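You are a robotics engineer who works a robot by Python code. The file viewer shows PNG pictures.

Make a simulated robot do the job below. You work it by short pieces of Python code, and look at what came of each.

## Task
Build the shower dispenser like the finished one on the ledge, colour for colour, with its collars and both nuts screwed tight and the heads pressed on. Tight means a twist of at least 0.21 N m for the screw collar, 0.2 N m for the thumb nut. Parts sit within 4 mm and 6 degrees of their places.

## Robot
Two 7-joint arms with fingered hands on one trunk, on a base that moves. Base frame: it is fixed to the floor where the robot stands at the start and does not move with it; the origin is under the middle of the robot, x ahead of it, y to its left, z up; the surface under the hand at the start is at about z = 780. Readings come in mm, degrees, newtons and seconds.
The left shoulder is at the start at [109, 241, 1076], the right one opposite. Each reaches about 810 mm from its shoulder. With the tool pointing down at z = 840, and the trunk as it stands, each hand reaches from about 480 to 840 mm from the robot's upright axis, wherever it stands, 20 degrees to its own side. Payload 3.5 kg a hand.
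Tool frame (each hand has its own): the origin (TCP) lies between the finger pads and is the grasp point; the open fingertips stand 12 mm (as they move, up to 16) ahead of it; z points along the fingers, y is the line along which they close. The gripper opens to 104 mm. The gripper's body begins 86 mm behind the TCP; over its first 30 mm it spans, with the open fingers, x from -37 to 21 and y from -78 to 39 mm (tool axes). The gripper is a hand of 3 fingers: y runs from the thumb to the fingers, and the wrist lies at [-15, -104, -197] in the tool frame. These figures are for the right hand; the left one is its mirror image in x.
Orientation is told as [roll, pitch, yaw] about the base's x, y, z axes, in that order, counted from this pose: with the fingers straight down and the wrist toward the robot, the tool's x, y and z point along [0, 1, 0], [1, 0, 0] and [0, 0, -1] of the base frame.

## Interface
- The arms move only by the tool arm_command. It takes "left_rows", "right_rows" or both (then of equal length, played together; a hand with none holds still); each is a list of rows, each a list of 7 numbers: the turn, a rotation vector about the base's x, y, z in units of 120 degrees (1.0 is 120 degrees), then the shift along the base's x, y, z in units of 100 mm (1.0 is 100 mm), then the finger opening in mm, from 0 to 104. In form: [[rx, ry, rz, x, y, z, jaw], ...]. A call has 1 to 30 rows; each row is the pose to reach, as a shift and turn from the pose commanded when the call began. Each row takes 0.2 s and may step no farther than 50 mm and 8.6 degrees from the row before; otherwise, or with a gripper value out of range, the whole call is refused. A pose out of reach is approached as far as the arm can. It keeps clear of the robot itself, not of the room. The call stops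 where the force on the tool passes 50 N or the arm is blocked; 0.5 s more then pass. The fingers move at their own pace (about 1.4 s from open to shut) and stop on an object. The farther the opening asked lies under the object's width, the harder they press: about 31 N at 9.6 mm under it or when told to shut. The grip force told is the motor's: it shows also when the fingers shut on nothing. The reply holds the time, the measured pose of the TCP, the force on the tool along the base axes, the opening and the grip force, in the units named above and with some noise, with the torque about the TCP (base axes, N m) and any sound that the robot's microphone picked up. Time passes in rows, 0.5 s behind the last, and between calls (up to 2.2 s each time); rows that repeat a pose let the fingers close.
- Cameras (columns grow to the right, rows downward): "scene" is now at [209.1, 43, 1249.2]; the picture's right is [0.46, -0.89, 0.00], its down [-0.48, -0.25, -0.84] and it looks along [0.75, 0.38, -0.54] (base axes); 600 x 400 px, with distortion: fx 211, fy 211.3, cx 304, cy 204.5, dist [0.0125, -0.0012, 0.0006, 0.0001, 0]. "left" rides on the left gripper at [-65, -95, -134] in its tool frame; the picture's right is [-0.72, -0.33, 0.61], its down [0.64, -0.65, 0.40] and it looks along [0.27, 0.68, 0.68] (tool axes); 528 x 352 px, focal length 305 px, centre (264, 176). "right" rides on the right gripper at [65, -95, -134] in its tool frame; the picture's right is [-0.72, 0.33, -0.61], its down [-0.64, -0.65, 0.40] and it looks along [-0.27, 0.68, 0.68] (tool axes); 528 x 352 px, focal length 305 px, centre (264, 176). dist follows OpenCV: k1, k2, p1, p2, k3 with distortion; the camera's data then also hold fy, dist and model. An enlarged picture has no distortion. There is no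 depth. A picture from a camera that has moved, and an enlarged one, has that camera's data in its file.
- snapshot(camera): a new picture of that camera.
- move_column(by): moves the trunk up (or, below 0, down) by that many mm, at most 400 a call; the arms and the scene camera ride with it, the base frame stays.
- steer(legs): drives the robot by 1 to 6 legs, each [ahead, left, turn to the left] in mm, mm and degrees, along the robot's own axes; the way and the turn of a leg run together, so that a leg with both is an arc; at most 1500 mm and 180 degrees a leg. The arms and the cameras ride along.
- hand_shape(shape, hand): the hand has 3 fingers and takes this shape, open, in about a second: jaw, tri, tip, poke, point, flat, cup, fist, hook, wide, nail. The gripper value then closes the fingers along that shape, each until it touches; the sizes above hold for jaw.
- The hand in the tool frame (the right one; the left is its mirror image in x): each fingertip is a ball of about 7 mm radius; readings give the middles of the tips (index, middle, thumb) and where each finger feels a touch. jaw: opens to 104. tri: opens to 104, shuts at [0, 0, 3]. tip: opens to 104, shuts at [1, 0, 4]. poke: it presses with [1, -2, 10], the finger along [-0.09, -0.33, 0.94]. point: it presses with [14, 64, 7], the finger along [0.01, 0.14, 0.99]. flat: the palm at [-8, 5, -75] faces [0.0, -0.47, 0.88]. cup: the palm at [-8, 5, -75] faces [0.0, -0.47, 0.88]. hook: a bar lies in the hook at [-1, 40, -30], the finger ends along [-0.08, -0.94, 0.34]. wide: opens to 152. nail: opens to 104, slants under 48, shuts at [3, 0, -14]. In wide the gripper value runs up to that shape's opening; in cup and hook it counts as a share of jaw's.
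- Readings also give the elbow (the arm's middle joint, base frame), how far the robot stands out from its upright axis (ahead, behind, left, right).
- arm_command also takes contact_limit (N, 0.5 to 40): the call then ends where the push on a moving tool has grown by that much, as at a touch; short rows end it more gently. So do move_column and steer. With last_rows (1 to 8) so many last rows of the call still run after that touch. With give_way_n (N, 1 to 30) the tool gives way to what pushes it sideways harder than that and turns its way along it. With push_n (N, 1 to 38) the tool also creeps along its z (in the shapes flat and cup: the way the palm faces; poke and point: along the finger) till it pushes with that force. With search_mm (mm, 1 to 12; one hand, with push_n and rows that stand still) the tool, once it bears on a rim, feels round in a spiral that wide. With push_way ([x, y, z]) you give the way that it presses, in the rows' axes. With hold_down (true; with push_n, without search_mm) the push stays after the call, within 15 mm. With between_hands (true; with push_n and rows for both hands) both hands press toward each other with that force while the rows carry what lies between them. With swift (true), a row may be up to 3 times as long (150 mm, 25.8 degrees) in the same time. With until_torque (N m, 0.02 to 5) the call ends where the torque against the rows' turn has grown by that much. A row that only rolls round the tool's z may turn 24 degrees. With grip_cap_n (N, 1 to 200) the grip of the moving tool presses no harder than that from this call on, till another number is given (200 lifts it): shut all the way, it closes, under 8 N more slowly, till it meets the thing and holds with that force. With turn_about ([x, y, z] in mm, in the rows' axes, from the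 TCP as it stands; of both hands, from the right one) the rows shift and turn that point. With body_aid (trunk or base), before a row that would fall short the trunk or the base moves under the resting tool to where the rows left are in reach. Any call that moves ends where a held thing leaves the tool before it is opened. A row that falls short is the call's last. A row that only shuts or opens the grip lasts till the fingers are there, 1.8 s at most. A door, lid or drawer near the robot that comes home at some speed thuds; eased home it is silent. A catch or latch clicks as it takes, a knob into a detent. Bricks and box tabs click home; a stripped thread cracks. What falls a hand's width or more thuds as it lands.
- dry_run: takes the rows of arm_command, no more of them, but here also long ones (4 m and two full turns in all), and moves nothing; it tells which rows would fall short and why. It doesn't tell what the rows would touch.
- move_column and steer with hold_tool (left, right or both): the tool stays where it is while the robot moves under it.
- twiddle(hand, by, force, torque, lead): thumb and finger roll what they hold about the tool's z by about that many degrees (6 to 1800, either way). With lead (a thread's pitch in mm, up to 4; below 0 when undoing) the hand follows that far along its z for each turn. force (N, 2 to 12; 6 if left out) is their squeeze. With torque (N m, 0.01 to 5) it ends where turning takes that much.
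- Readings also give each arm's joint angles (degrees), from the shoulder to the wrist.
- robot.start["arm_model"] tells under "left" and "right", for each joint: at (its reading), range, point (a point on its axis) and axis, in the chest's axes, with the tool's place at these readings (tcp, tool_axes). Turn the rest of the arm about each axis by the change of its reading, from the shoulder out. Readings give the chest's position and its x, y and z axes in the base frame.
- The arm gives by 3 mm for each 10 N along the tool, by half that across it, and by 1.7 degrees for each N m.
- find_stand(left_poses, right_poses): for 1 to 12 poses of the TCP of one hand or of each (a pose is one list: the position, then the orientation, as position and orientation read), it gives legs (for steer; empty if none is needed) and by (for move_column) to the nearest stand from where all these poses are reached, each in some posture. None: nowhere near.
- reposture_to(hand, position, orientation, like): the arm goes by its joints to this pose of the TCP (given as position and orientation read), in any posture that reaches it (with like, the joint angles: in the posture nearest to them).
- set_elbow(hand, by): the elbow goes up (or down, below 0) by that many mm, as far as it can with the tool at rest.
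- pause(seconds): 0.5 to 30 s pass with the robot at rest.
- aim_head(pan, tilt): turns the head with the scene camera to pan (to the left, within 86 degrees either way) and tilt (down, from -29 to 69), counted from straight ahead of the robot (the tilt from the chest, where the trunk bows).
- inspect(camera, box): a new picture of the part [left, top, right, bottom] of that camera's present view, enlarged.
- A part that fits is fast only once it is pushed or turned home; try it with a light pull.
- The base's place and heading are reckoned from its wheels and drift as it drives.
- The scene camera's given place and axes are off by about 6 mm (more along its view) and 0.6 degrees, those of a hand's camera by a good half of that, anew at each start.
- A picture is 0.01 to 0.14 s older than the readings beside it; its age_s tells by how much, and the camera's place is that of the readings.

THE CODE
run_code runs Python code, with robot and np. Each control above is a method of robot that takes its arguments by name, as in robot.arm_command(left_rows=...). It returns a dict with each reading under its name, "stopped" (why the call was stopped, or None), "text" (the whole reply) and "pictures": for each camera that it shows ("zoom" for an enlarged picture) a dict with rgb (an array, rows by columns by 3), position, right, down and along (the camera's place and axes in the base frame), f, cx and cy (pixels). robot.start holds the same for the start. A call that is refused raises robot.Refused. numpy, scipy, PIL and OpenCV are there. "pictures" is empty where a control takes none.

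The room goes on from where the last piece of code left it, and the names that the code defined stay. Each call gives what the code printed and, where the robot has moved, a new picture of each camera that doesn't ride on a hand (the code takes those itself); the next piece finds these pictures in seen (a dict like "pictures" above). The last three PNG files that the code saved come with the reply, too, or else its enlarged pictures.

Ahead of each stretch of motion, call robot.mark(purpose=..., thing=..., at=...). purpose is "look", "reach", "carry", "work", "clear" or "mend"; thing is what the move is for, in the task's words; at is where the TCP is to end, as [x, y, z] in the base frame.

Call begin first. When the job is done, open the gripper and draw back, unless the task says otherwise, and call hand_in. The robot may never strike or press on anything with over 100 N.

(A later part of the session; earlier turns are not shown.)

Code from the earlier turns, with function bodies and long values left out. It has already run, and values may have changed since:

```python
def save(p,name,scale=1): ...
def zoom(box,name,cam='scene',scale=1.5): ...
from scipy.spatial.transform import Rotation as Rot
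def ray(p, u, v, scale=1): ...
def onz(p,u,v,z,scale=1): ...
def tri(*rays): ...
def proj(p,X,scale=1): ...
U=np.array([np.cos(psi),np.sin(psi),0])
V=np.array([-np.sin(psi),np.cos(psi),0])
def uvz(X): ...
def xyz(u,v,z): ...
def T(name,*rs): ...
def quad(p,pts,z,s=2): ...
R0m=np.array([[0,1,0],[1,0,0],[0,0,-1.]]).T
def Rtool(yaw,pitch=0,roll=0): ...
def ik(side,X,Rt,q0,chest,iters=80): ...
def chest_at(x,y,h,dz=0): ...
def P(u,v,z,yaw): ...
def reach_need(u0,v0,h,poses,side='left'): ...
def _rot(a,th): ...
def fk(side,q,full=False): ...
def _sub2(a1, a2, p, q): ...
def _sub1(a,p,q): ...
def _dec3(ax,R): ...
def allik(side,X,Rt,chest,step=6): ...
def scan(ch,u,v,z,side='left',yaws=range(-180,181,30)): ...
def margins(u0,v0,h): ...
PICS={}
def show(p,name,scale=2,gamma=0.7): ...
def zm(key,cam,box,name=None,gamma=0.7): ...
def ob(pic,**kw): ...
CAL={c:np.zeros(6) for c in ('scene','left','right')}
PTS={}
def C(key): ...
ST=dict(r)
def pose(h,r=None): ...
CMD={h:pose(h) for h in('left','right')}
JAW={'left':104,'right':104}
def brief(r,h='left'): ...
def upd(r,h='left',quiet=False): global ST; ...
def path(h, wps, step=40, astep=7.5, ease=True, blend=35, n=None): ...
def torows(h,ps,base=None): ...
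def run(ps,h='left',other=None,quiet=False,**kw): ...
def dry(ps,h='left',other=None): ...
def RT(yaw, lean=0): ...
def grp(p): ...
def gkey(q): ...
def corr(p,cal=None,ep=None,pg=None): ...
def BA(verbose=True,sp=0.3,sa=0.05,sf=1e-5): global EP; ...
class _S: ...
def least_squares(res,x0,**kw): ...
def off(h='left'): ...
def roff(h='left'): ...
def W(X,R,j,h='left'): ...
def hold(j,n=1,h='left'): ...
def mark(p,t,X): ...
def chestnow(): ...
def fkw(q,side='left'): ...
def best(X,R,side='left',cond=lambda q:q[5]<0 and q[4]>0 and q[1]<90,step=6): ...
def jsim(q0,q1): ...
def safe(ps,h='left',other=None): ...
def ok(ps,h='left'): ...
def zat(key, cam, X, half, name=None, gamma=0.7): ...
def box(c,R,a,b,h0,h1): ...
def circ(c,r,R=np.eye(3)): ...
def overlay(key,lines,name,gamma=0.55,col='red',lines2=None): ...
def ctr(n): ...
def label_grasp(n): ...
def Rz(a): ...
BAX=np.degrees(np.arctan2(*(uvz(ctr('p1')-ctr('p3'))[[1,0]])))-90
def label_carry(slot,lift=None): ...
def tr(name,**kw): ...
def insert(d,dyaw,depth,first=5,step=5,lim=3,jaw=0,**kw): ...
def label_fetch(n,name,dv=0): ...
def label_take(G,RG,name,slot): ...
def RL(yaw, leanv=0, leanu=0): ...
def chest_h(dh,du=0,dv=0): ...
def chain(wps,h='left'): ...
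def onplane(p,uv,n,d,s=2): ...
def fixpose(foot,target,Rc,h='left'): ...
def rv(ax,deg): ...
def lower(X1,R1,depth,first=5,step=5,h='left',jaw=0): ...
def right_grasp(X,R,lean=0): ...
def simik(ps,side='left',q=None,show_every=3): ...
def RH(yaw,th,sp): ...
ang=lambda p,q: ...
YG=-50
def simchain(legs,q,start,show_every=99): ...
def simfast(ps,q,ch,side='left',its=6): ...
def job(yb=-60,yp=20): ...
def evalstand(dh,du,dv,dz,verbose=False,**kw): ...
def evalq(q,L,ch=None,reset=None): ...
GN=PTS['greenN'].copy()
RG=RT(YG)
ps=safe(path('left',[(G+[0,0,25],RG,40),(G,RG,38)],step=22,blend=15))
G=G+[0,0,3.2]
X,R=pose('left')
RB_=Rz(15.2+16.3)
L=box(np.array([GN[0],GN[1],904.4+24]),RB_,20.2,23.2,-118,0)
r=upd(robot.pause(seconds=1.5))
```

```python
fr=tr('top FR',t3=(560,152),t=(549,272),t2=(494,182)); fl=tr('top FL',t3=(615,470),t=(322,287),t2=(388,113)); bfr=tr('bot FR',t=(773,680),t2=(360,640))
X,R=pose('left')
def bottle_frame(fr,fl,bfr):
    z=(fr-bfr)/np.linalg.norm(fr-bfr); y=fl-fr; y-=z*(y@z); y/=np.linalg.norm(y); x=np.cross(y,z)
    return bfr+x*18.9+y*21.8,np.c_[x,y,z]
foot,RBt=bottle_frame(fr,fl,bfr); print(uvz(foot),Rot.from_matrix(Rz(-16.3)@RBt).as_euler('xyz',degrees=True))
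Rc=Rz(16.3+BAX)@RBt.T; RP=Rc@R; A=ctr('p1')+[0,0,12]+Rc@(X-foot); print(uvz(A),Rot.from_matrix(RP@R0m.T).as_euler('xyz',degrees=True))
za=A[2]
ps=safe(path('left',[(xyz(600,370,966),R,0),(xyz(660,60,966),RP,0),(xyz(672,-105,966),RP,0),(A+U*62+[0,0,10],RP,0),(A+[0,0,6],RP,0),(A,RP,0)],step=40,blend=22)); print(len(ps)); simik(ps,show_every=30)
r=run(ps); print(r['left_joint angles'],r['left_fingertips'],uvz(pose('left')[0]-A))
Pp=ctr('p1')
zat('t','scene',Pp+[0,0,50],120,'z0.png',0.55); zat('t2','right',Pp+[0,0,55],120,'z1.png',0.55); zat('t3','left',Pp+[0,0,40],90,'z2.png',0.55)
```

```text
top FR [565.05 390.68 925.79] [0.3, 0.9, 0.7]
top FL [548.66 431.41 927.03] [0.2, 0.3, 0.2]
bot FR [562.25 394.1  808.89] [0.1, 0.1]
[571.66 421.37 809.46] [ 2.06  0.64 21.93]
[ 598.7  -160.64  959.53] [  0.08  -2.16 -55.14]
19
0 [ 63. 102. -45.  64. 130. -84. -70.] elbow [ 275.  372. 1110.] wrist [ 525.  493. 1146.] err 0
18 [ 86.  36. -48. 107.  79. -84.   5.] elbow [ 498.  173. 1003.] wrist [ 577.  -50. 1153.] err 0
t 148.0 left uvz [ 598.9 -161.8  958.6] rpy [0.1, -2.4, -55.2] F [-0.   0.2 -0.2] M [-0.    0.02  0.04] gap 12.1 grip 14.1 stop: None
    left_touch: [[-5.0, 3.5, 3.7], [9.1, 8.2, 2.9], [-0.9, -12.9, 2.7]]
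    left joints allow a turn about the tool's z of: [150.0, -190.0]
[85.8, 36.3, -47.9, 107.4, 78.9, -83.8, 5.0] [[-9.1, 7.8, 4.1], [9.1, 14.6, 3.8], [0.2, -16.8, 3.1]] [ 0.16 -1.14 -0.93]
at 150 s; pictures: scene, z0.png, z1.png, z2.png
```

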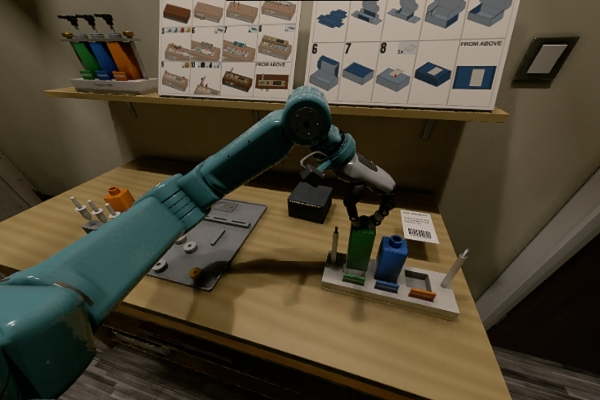

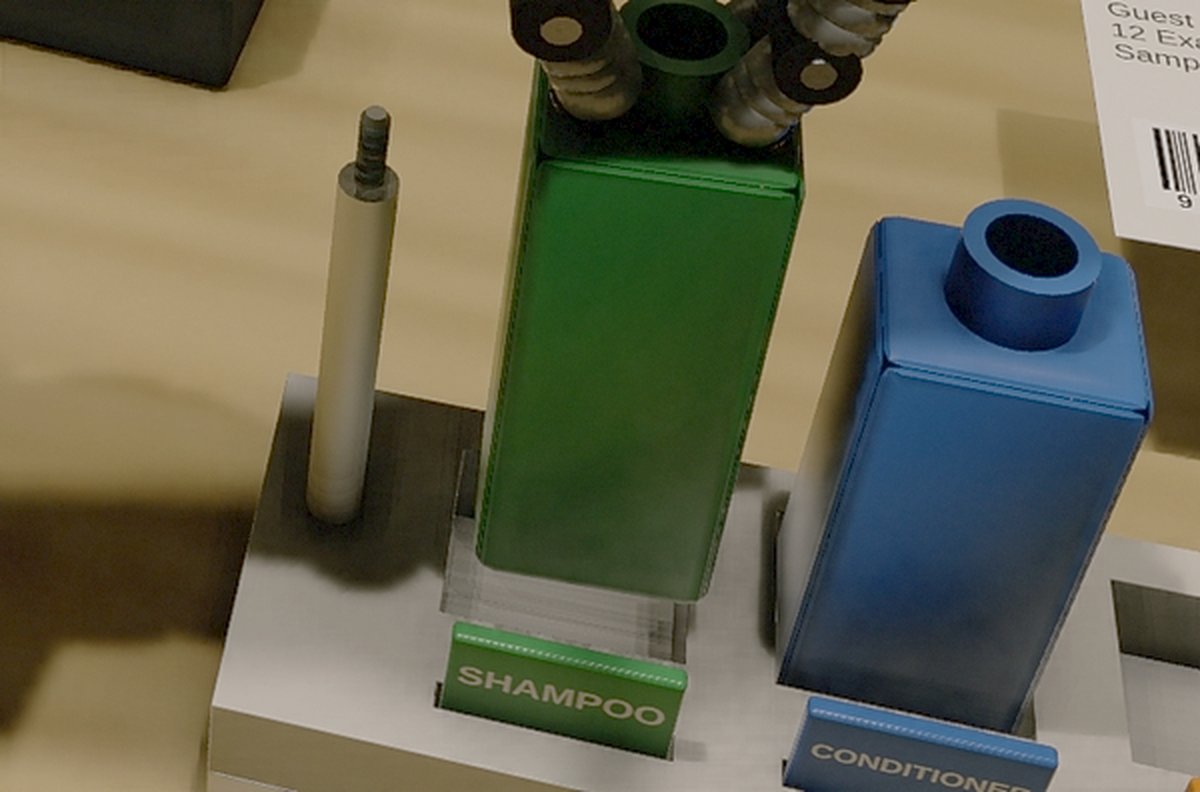

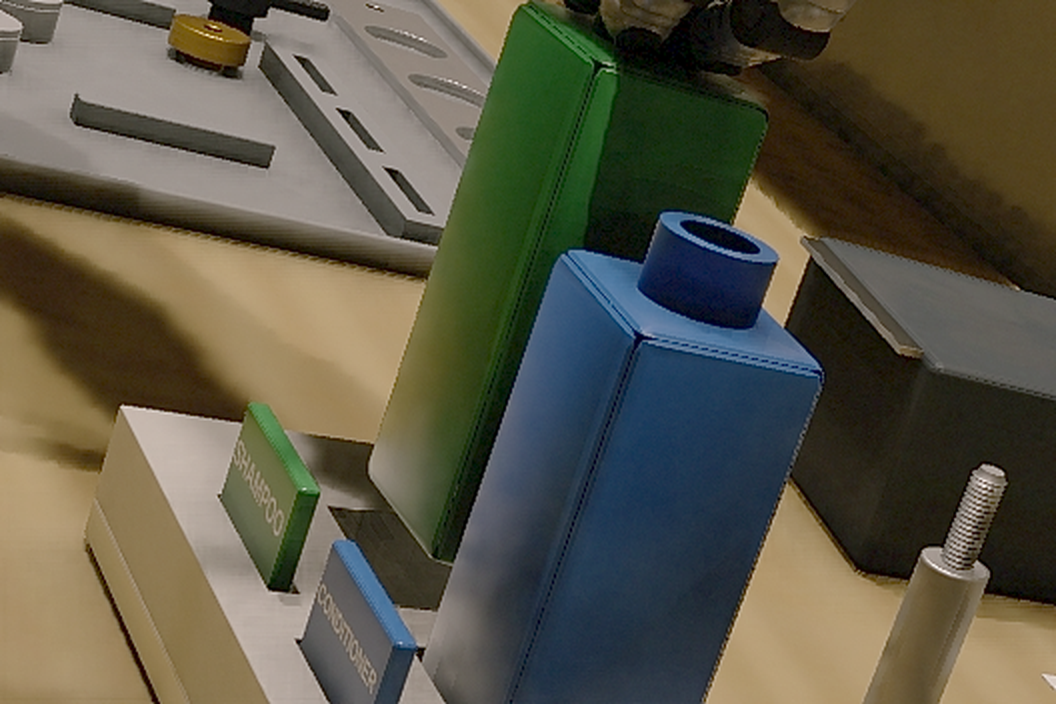

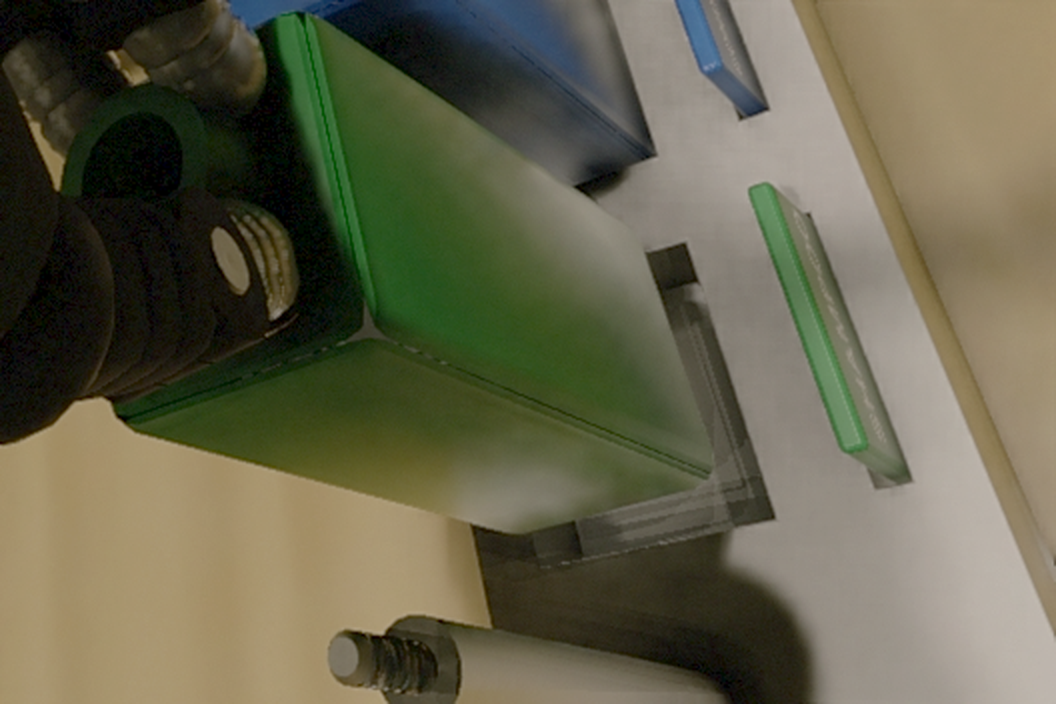

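```python
bfl=tr('bot FL',t=(479,562),t2=(369,472),t3=(711,473)); bfr=tr('bot FR',t=(702,600),t2=(438,560),t3=(641,243))
fl=tr('top FL',t=(540,163),t3=(372,331),t2=(521,6)); fr=tr('top FR',t=(800,194),t2=(600,64),t3=(305,14))
pfl=tr('pocket FL',t=(440,610),t2=(327,507),t3=(776,519)); print(uvz(PTS['p1FL']))
def bottle_fix(fl,fr,bfl,bfr,pk,dp):
    z=(fl+fr-bfl-bfr); z/=np.linalg.norm(z); y=(fl+bfl-fr-bfr); y-=z*(y@z); y/=np.linalg.norm(y); x=np.cross(y,z); Rb=np.c_[x,y,z]
    foot=(bfl+bfr)/2+x*18.9; print('foot',uvz(foot),'target',uvz(ctr(pk)+dp),'rpy',Rot.from_matrix(Rz(-16.3)@Rb).as_euler('xyz',degrees=True))
    return fixpose(foot,ctr(pk)+dp,Rz(16.3+BAX)@Rb.T),foot[2]-ctr(pk)[2]
(X1,R1),gap=bottle_fix(fl,fr,bfl,bfr,'p1',pfl-PTS['p1FL'])
r=run(safe(lower(X1,R1,gap+27,first=6)),contact_limit=4)
zat('t','scene',Pp+[0,0,50],120,'z0.png',0.55)
```

```text
bot FL [ 583.   -140.48  827.67] [0.3, 0.7, 0.8]
bot FR [ 585.38 -183.81  827.1 ] [1.7, 0.6, 1.9]
top FL [ 583.52 -138.86  942.04] [0.8, 0.9, 0.4]
top FR [ 585.46 -182.65  943.68] [0.9, 0.6, 0.7]
pocket FL [ 578.63 -134.19  814.68] [0.2, 0.4, 0.5]
[ 577.96 -134.55  815.27]
foot [ 603.06 -161.21  827.32] target [ 600.65 -158.67  814.75] rpy [-0.68  0.19  2.84]
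t 154.2 left uvz [ 595.9 -159.9  925.5] rpy [0.4, -1.6, -57.4] F [-0.5 -1.3  1. ] M [-0.01 -0.05  0.03] gap 11.9 grip 13.9 stop: stopped in row 9 (left hand): the force on the tool changed by as much as was asked; the commanded pose now lies on the row's line, as far along as the tool got
    left_touch: [[-6.1, 3.6, 3.7], [8.5, 9.5, 3.1], [1.2, -12.3, 2.9]]
    left joints allow a turn about the tool's z of: [160.0, -190.0]
    stopped in row 9 (left hand): the force on the tool changed by as much as was asked; the commanded pose now lies on the row's line, as far along as the tool got
at 154 s; pictures: scene, z0.png
```

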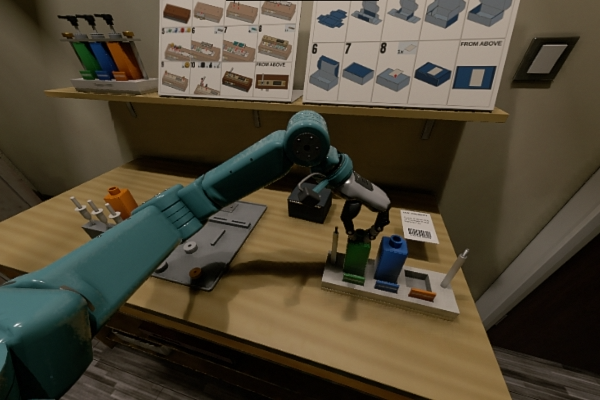

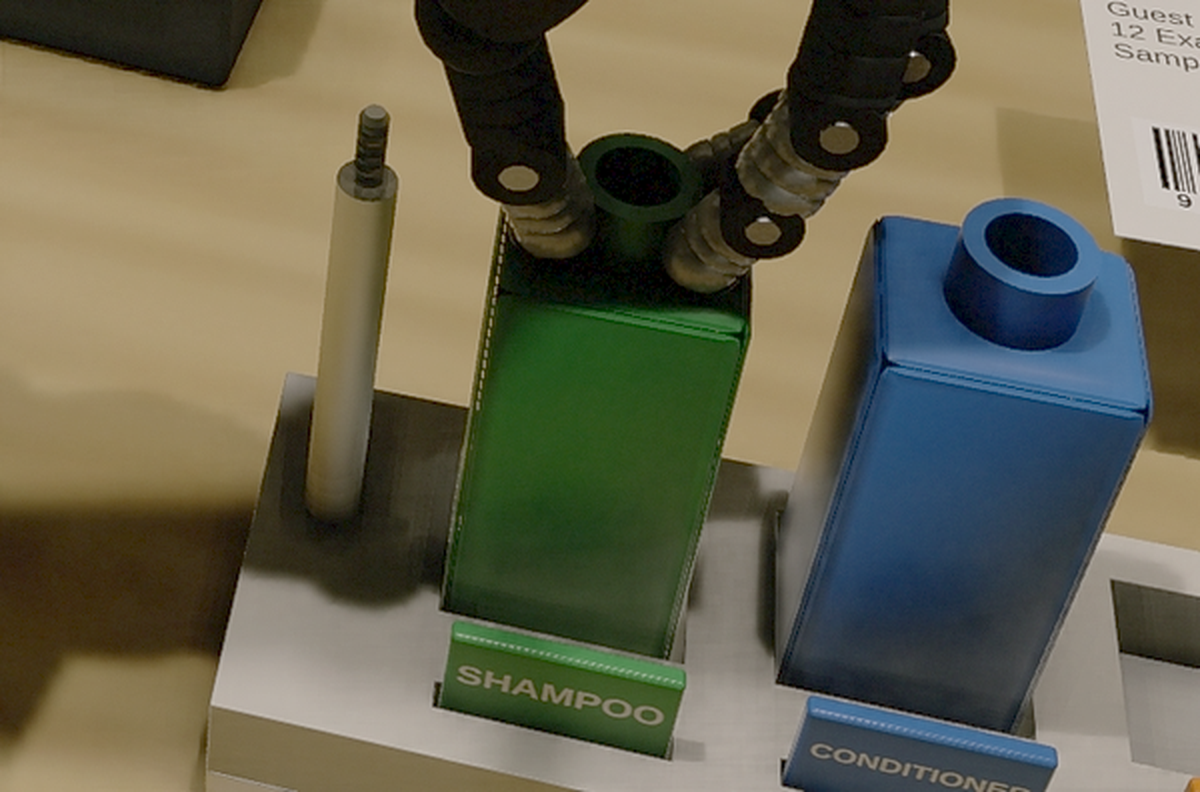

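```python
X0,R0_=CMD['left']
mark('clear','green bottle',X0+[0,0,65])
run([(X0,R0_,36),(X0,R0_,36)]+[(X0+[0,0,z],R0_,38) for z in (6,24,50,65)],quiet=True)
r=upd(robot.set_elbow(hand='left',by=float(1092-ST['left_elbow'][2])),quiet=True); print(r['left_joint angles'],r['left_elbow'])
r=upd(robot.hand_shape(shape='jaw',hand='left')); JAW['left']=104
ON=PTS['orangeN'].copy(); RG=RT(111.4); G=np.array([ON[0],ON[1],886.0])-RG@np.array([1.2,-0.8,0])
ps=safe(path('left',[(xyz(620,100,1000),RT(15),90),(xyz(610,440,1000),RT(95),70),(G+[0,0,100],RG,66),(G+[0,0,80],RG,64)],step=45,astep=8,blend=30)); print(len(ps)); simik(ps,show_every=8)
mark('reach','orange bottle',G)
r=run(ps); print(r['left_joint angles'],r['left_elbow'])
L=box(np.array([ON[0],ON[1],904.4]),Rz(111.4+16.3-90),23.2,20.2,-118,0)+circ(ON,12)
zat('t3','left',ON,75); overlay('t3',L,'z0.png'); zat('t','scene',ON,90); overlay('t',L,'z1.png')
```

```text
[105.6, 42.7, -69.2, 104.9, 93.3, -72.0, 3.8] [420.6, 327.7, 1083.8]
t 159.3 left uvz [ 596.8 -159.   989.5] rpy [0.5, -1.5, -57.4] F [-0.3 -0.1 -1. ] M [0.01 0.01 0.  ] gap 101.2 grip 0.1 stop: None
26
0 [106.  44. -69. 107.  92. -72.   7.] elbow [ 492.  206. 1085.] wrist [ 573.  -43. 1185.] err 0
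8 [111.  68. -71. 125.  74. -90.  59.] elbow [ 417.  305. 1096.] wrist [ 511.   60. 1194.] err 0
16 [ 113.   84.  -74.  115.   62. -113.   83.] elbow [ 345.  353. 1087.] wrist [ 539.  184. 1197.] err 0
24 [ 147.   77. -123.   56.   55. -106.   93.] elbow [ 364.  339. 1119.] wrist [ 628.  411. 1176.] err 0
25 [ 145.   78. -123.   57.   55. -105.   94.] elbow [ 362.  341. 1115.] wrist [ 629.  412. 1163.] err 0
t 165.2 left uvz [605.9 516.5 964.1] rpy [0.2, -0.1, 127.5] F [ 0.6 -0.2 -0.2] M [ 0.03 -0.01  0.01] gap 65.4 grip 0.0 stop: None
    left joints allow a turn about the tool's z of: [130.0, -20.0]
[132.2, 78.6, -106.6, 55.6, 50.5, -106.6, 92.1] [254.9, 427.1, 1107.5]
at 166 s; pictures: scene, z0.png, z1.png
```

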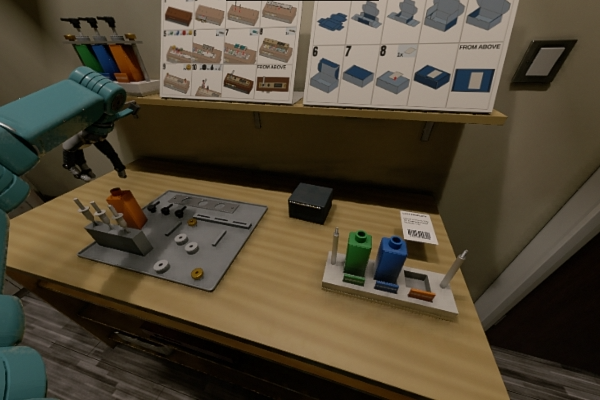

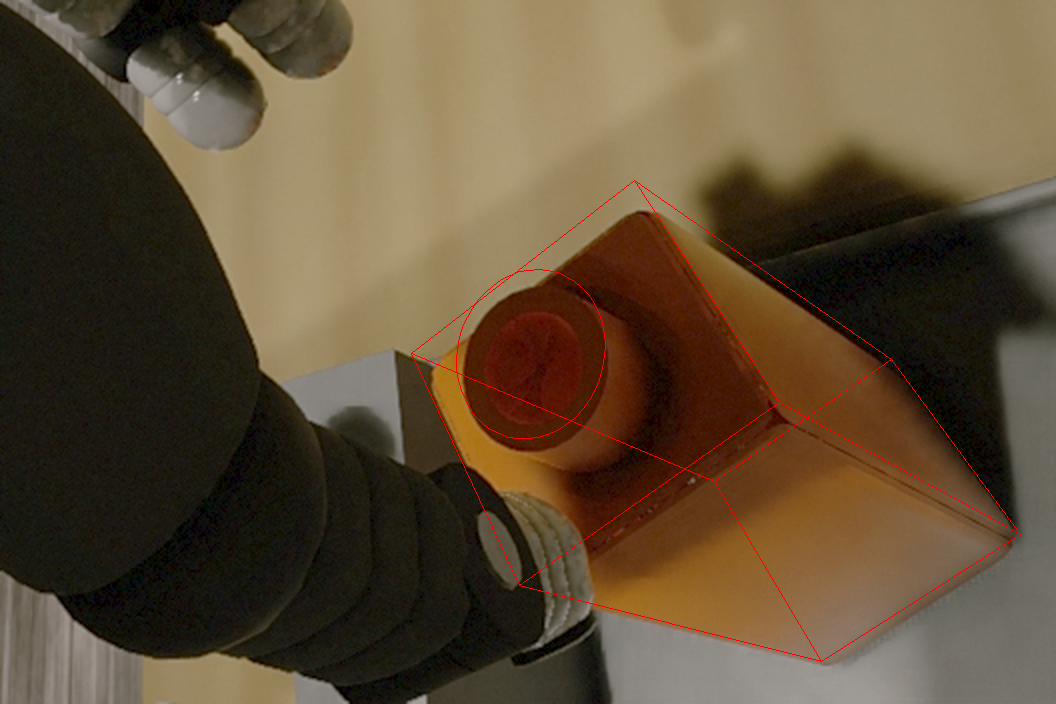

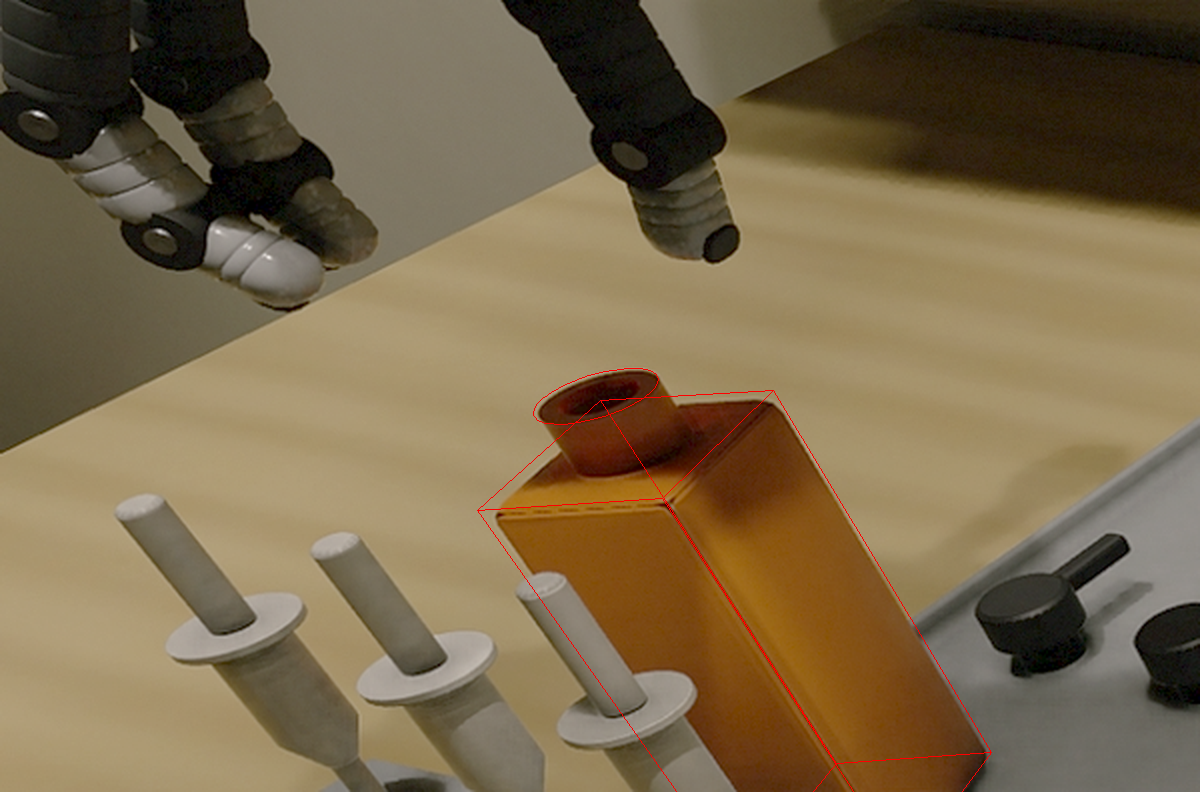

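```python
PICS['l10']=PICS['t3'];PICS['s9']=PICS['t']
ob('l10',orangeN=(534,368),oBR=(780,414)); ob('s9',orangeN=(598,397),oBR=(769,403),u1=(140,508),u2=(335,546),u3=(541,587),head1=(1025,599)); ob('s8',oBR=(594,325)); ob('Lb',oBR=(238,366)); ob('Za',oBR=(774,126))
BA(False,sp=0.5,sa=0.08)
for n in ['orangeN','oBR','u1','u2','u3','head1']: print(n,uvz(PTS[n]))
print(uvz(onz(C('l10'),534,368,919.4,2))); quad(C('l10'),[(432,372),(644,211),(780,414),(590,553)],902.2)
tr('tag FL',s1=(666,133),r3=(710,364)); tr('tag FR',s1=(928,177),r3=(801,457)); 
tr('box front right foot',r3=(612,309),l3=(224,553))
```

```text
orangeN [604.03 512.74 919.39]
oBR [631.11 503.65 901.96]
u1 [524.41 521.63 941.  ]
u2 [524.77 466.8  941.45]
u3 [525.4  413.23 941.23]
head1 [674.21 523.42 805.39]
[603.97 512.51 919.4 ]
   [576.55 522.34 902.2 ] len 43.7 ang 21.0
   [617.35 538.02 902.2 ] len 37.1 ang -67.9
   [631.3  503.67 902.2 ] len 34.0 ang -157.4
   [599.91 490.63 902.2 ] len 39.4 ang 126.4
tag FL [ 686.29 -265.44  854.6 ] [0.2, 0.2]
tag FR [ 687.25 -341.3   855.04] [0.2, 0.2]
box front right foot [762.27 -50.47 781.16] [0.1, 0.1]
at 166 s; pictures: none, as the robot has not moved
```

```python
ON=PTS['orangeN'].copy(); RG=RT(111.6); G=np.array([ON[0],ON[1],886.0])-RG@np.array([1.2,-0.8,0])
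r=run(safe(path('left',[(G+[0,0,45],RG,60),(G,RG,56)],step=26,blend=15)),quiet=True)
r=run(hold(0),grip_cap_n=15); print(r['left_fingertips'],uvz(pose('left')[0]-G))
assert 33<r['left_finger_gap']<42 and r['left_gripper_force']>10
X,R=pose('left'); Pp=ctr('p3'); RP=RT(BAX); A=Pp+[0,0,12]+[0,0,X[2]-786.5]-RP@np.array([1.2,-0.8,0])
mark('carry','orange bottle',A-[0,0,34])
ps=safe(path('left',[(G+[0,0,70],RG,0),(xyz(620,330,965),RT(70),0),(xyz(540,-40,965),RT(5),0),(xyz(522,-270,965),RP,0),(xyz(560,-295,965),RP,0),(A+[0,0,26],RP,0),(A,RP,0)],step=45,astep=8,blend=22)); print(len(ps)); simik(ps,show_every=8)
r=run(ps); print(r['left_joint angles'],r['left_fingertips'],uvz(pose('left')[0]-A))
zat('t','scene',Pp+[0,0,50],120,'z0.png',0.55); zat('t2','right',Pp+[0,0,55],120,'z1.png',0.55); zat('t3','left',Pp+[0,0,40],90,'z2.png',0.55)
```

```text
t 171.0 left uvz [605.3 514.  884.7] rpy [0.2, 0.0, 128.1] F [-0.1 -0.4  0. ] M [ 0.02  0.01 -0.04] gap 35.4 grip 14.9 stop: None
    left_mean force: [-0.1, 0.22, 0.08]
    left_touch: [[-5.8, 19.1, 4.1], [11.4, 19.9, 4.4], [0.4, -21.8, 3.6]]
    right_mean force: [0.15, -0.06, 0.04]
    left joints allow a turn about the tool's z of: [130.0, -20.0]
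[[-6.4, 23.7, 4.0], [11.1, 24.7, 4.2], [-0.2, -27.7, 2.9]] [ 0.44  0.05 -1.3 ]
25
0 [ 123.   82. -107.   60.   55. -101.  100.] elbow [ 357.  346. 1087.] wrist [ 629.  411. 1101.] err 0
8 [ 132.   87. -101.  117.   61. -110.   93.] elbow [ 332.  358. 1089.] wrist [ 540.  186. 1162.] err 0
16 [130.  45. -95. 135.  76. -98. 107.] elbow [ 471.  211. 1169.] wrist [ 432.  -66. 1162.] err 0
24 [ 120.    4. -100.   87.   70.  -88.   99.] elbow [ 497.   -4. 1150.] wrist [ 498. -282. 1123.] err 0
t 176.7 left uvz [ 603.1 -295.   922.8] rpy [0.1, 0.1, 17.3] F [-0.9  0.2 -0.5] M [ 0.01 -0.03  0.  ] gap 34.5 grip 15.4 stop: None
    left_touch: [[-5.9, 19.8, 3.7], [10.3, 19.9, 3.8], [0.5, -21.8, 3.2]]
    left joints allow a turn about the tool's z of: [140.0, -60.0]
[122.5, 3.6, -101.0, 87.6, 71.5, -86.9, 100.1] [[-6.4, 23.7, 4.0], [11.1, 24.4, 3.3], [-0.2, -27.7, 2.9]] [ 0.59  1.02 -2.77]
at 178 s; pictures: scene, z0.png, z1.png, z2.png
```

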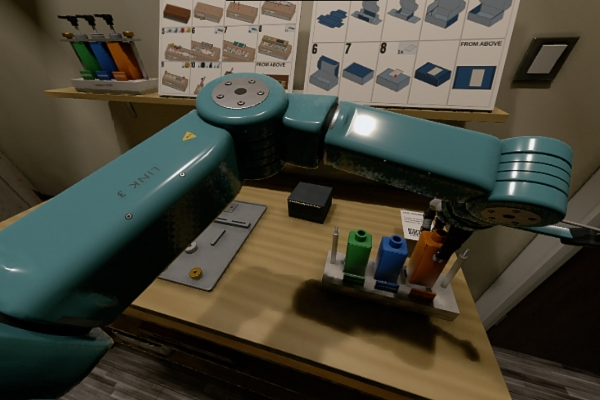

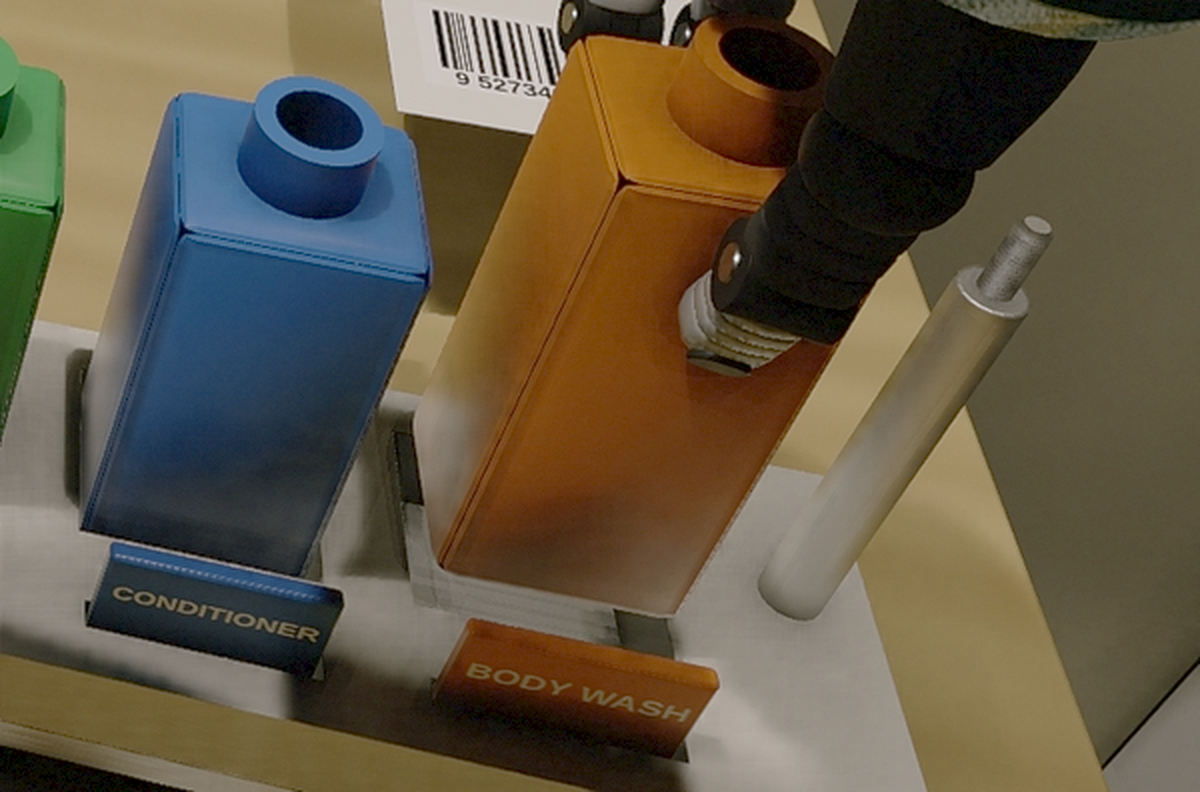

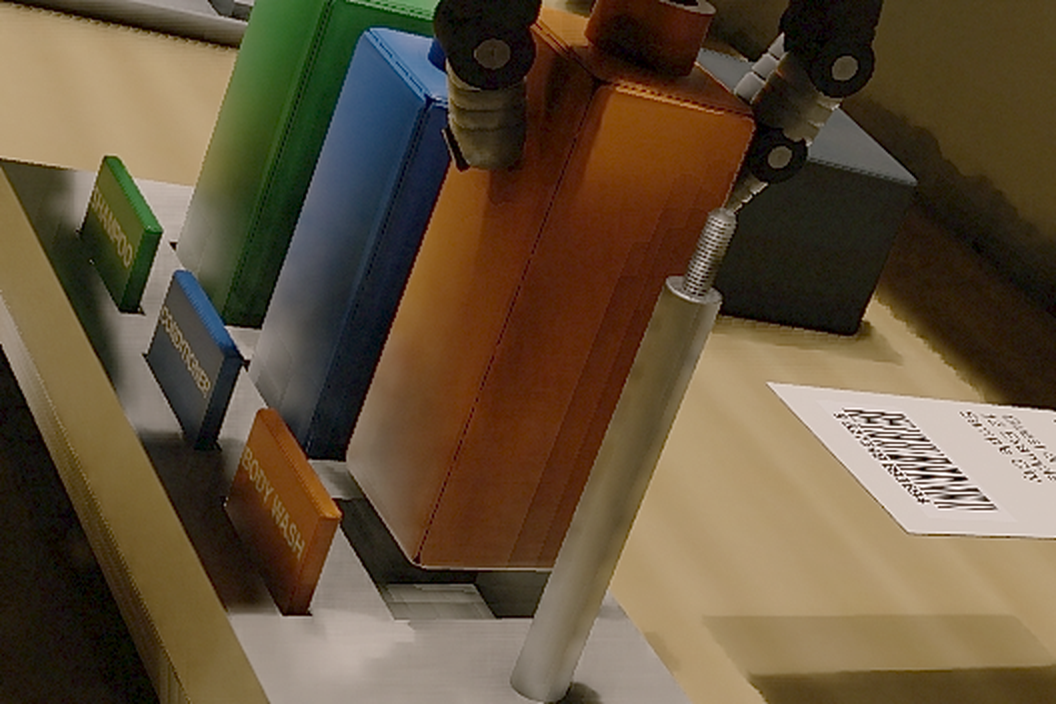

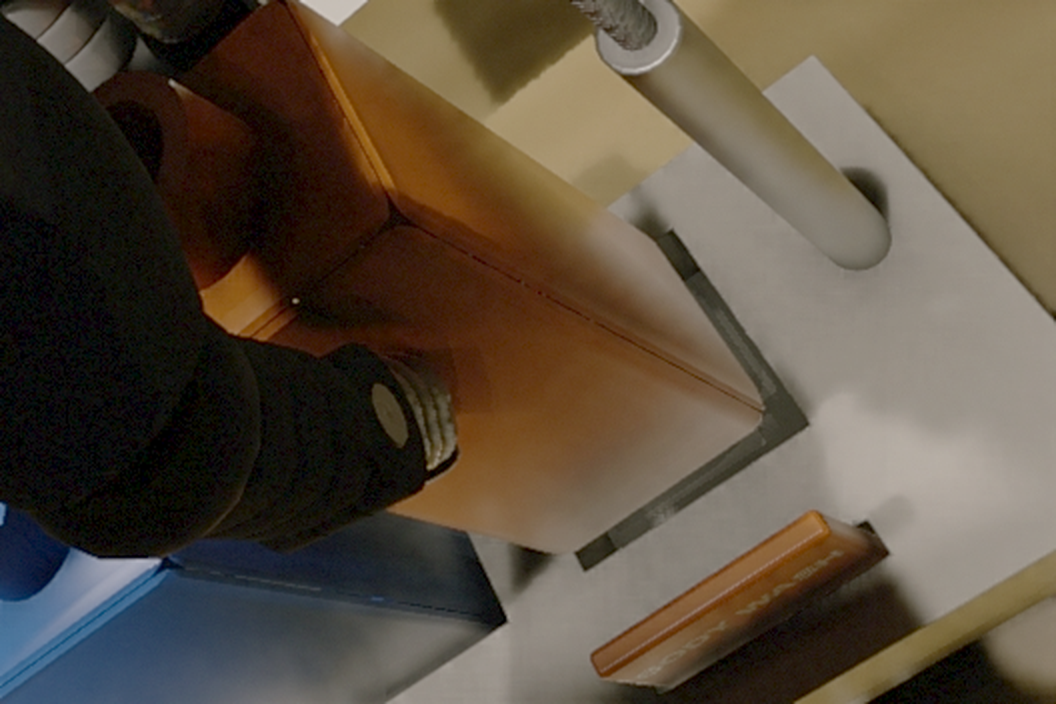

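```python
bfl=tr('bot FL',t=(441,566),t2=(346,466),t3=(563,555)); bfr=tr('bot FR',t=(675,616),t2=(416,563),t3=(762,413))
fl=tr('top FL',t=(622,183),t2=(535,22)); fr=tr('top FR',t2=(601,83),t3=(396,214))
pfl=tr('pocket FL',t=(415,603),t3=(583,571)); pfr=tr('pocket FR',t2=(395,619),t3=(810,424)); print(uvz(PTS['p3FL']),uvz(PTS['p3FR']))
(X1,R1),gap=bottle_fix(fl,fr,bfl,bfr,'p3',(pfl-PTS['p3FL']+pfr-PTS['p3FR'])/2)
print(uvz(X1-CMD['left'][0]),np.degrees(Rot.from_matrix(R1@CMD['left'][1].T).as_rotvec()))
```

```text
bot FL [ 581.27 -272.91  825.95] [0.8, 0.3, 0.6]
bot FR [ 582.06 -317.01  827.3 ] [0.4, 0.3, 0.4]
top FL [ 586.72 -273.4   939.46] [1.2, 1.2]
top FR [ 583.42 -316.84  943.15] [0.2, 0.2]
pocket FL [ 580.17 -270.76  814.38] [0.1, 0.1]
pocket FR [ 579.88 -321.18  815.93] [0.1, 0.1]
[ 579.46 -270.34  815.37] [ 580.21 -320.02  815.37]
foot [ 600.54 -295.53  826.06] target [ 601.92 -295.66  815.16] rpy [ 0.03  1.7  -1.74]
[-1.53 -0.    0.03] [ 0.43 -1.65  2.42]
at 178 s; pictures: none, as the robot has not moved
```

```python
X1,R1=fixpose((bfl+bfr)/2+U*18.9,xyz(601.6,-295.5,815),rv(V,-0.5))
r=run(safe(lower(X1,R1,11+27,first=6)),contact_limit=4)
zat('t','scene',Pp+[0,0,50],120,'z0.png',0.55)
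```

```text
t 182.9 left uvz [ 602.1 -296.3  891.6] rpy [0.2, -0.3, 17.3] F [0.6 0.6 1.2] M [-0.07 -0.02  0.  ] gap 34.0 grip 14.8 stop: stopped in row 9 (left hand): the force on the tool changed by as much as was asked; the commanded pose now lies on the row's line, as far along as the tool got
    left_touch: [[-6.0, 18.9, 4.1], [11.7, 19.2, 4.4], [0.5, -22.7, 2.9]]
    left joints allow a turn about the tool's z of: [140.0, -60.0]
    stopped in row 9 (left hand): the force on the tool changed by as much as was asked; the commanded pose now lies on the row's line, as far along as the tool got
at 183 s; pictures: scene, z0.png
```

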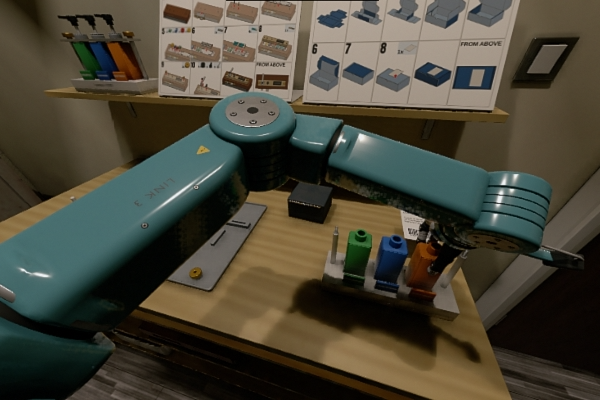

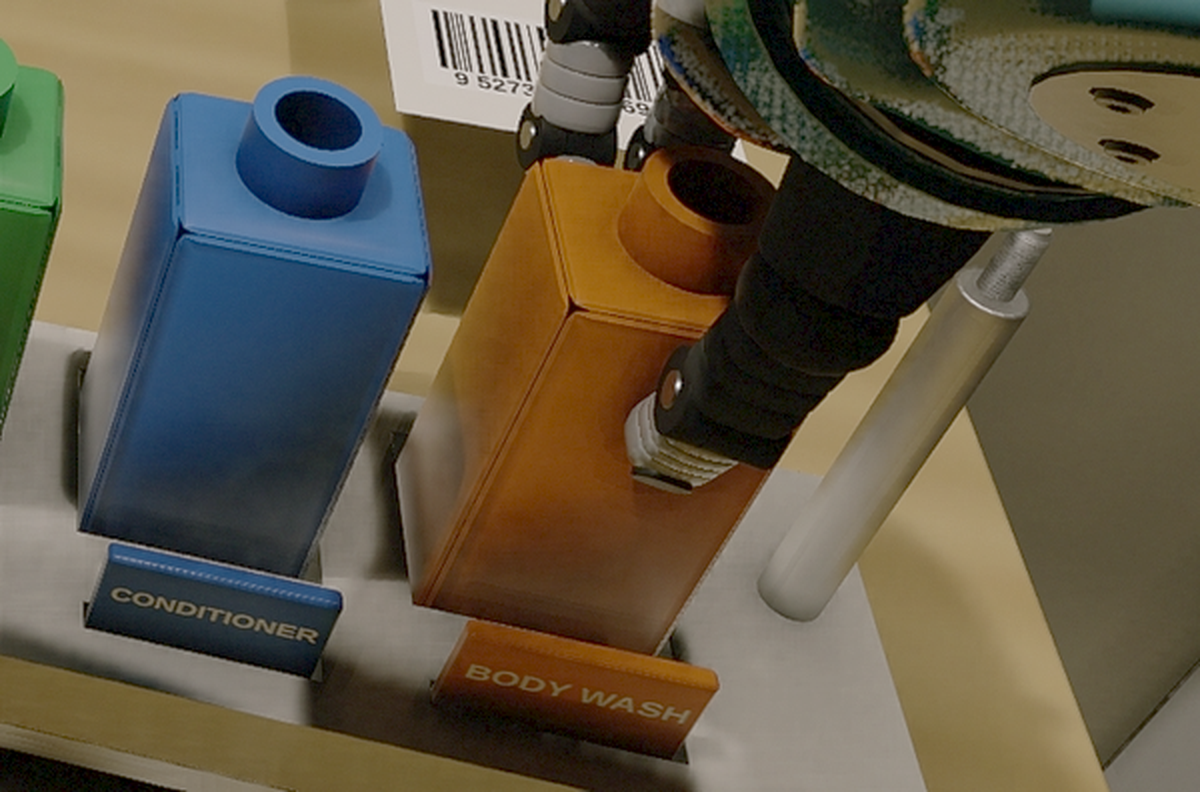

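```python
X0,R0_=CMD['left']
mark('clear','orange bottle',X0+[0,0,80])
run([(X0,R0_,58),(X0,R0_,58)]+[(X0+[0,0,z],R0_,62) for z in (8,32,64,82)],quiet=True)
r=upd(robot.hand_shape(shape='nail',hand='left'),quiet=True); JAW['left']=104
for n in('hL','h1','h2','h3','hR','plFL','plFR','plBL','plBR'): print(n,uvz(PTS[n]))
PC=(PTS['hL']+PTS['hR'])/2; d=uvz(PTS['hL']-PTS['hR']); PY=np.degrees(np.arctan2(-d[0],d[1])); print(uvz(PC),PY,np.linalg.norm(d))
RG=RT(PY)
ps=safe(path('left',[(xyz(630,-100,985),RT(0),80),(xyz(735,330,930),RG,56),(PC+[0,0,85],RG,54),(PC+[0,0,60],RG,54)],step=45,blend=30)); print(len(ps)); simik(ps,show_every=8)
mark('reach','top plate',PC)
r=run(ps); print(r['left_joint angles'],r['left_fingertips'])
zat('l11','left',PC,150,'z0.png'); zat('s10','scene',PC,150,'z1.png'); zat('r9','right',PC+[0,0,20],90,'z2.png')
```

```text
hL [754.03 505.77 789.83]
h1 [754.18 454.13 789.79]
h2 [755.35 386.3  789.79]
h3 [756.22 318.07 789.8 ]
hR [757.11 267.42 789.85]
plFL [731.2  516.46 789.8 ]
plFR [733.99 254.22 789.7 ]
plBL [776.12 517.12 789.79]
plBR [779.24 255.39 789.76]
[755.57 386.59 789.84] 0.7413118691535405 238.3702072011586
19
0 [128.   6. -98.  89.  76. -90.  97.] elbow [ 493.   13. 1181.] wrist [ 499. -266. 1171.] err 0
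8 [ 131.   67. -103.  116.   71.  -79.   65.] elbow [ 414.  302. 1127.] wrist [ 563.   68. 1163.] err 0
16 [ 121.   80. -107.   62.   95.  -53.   -4.] elbow [ 370.  340. 1083.] wrist [ 646.  387. 1084.] err 0
18 [ 115.   77. -109.   56.  103.  -47.  -10.] elbow [ 380.  334. 1075.] wrist [ 651.  400. 1047.] err 0
t 191.4 left uvz [756.6 386.5 851.7] rpy [-0.2, 0.1, 16.7] F [-0.1  0.7 -0.2] M [-0.03 -0.03  0.  ] gap 54.4 grip 0.0 stop: None
    left joints allow a turn about the tool's z of: [20.0, -100.0]
[109.1, 76.8, -101.9, 54.3, 102.2, -48.0, -11.0] [[0.3, 32.3, -8.9], [9.7, -4.5, -47.9], [-0.2, -32.7, -10.1]]
at 193 s; pictures: scene, z0.png, z1.png, z2.png
```

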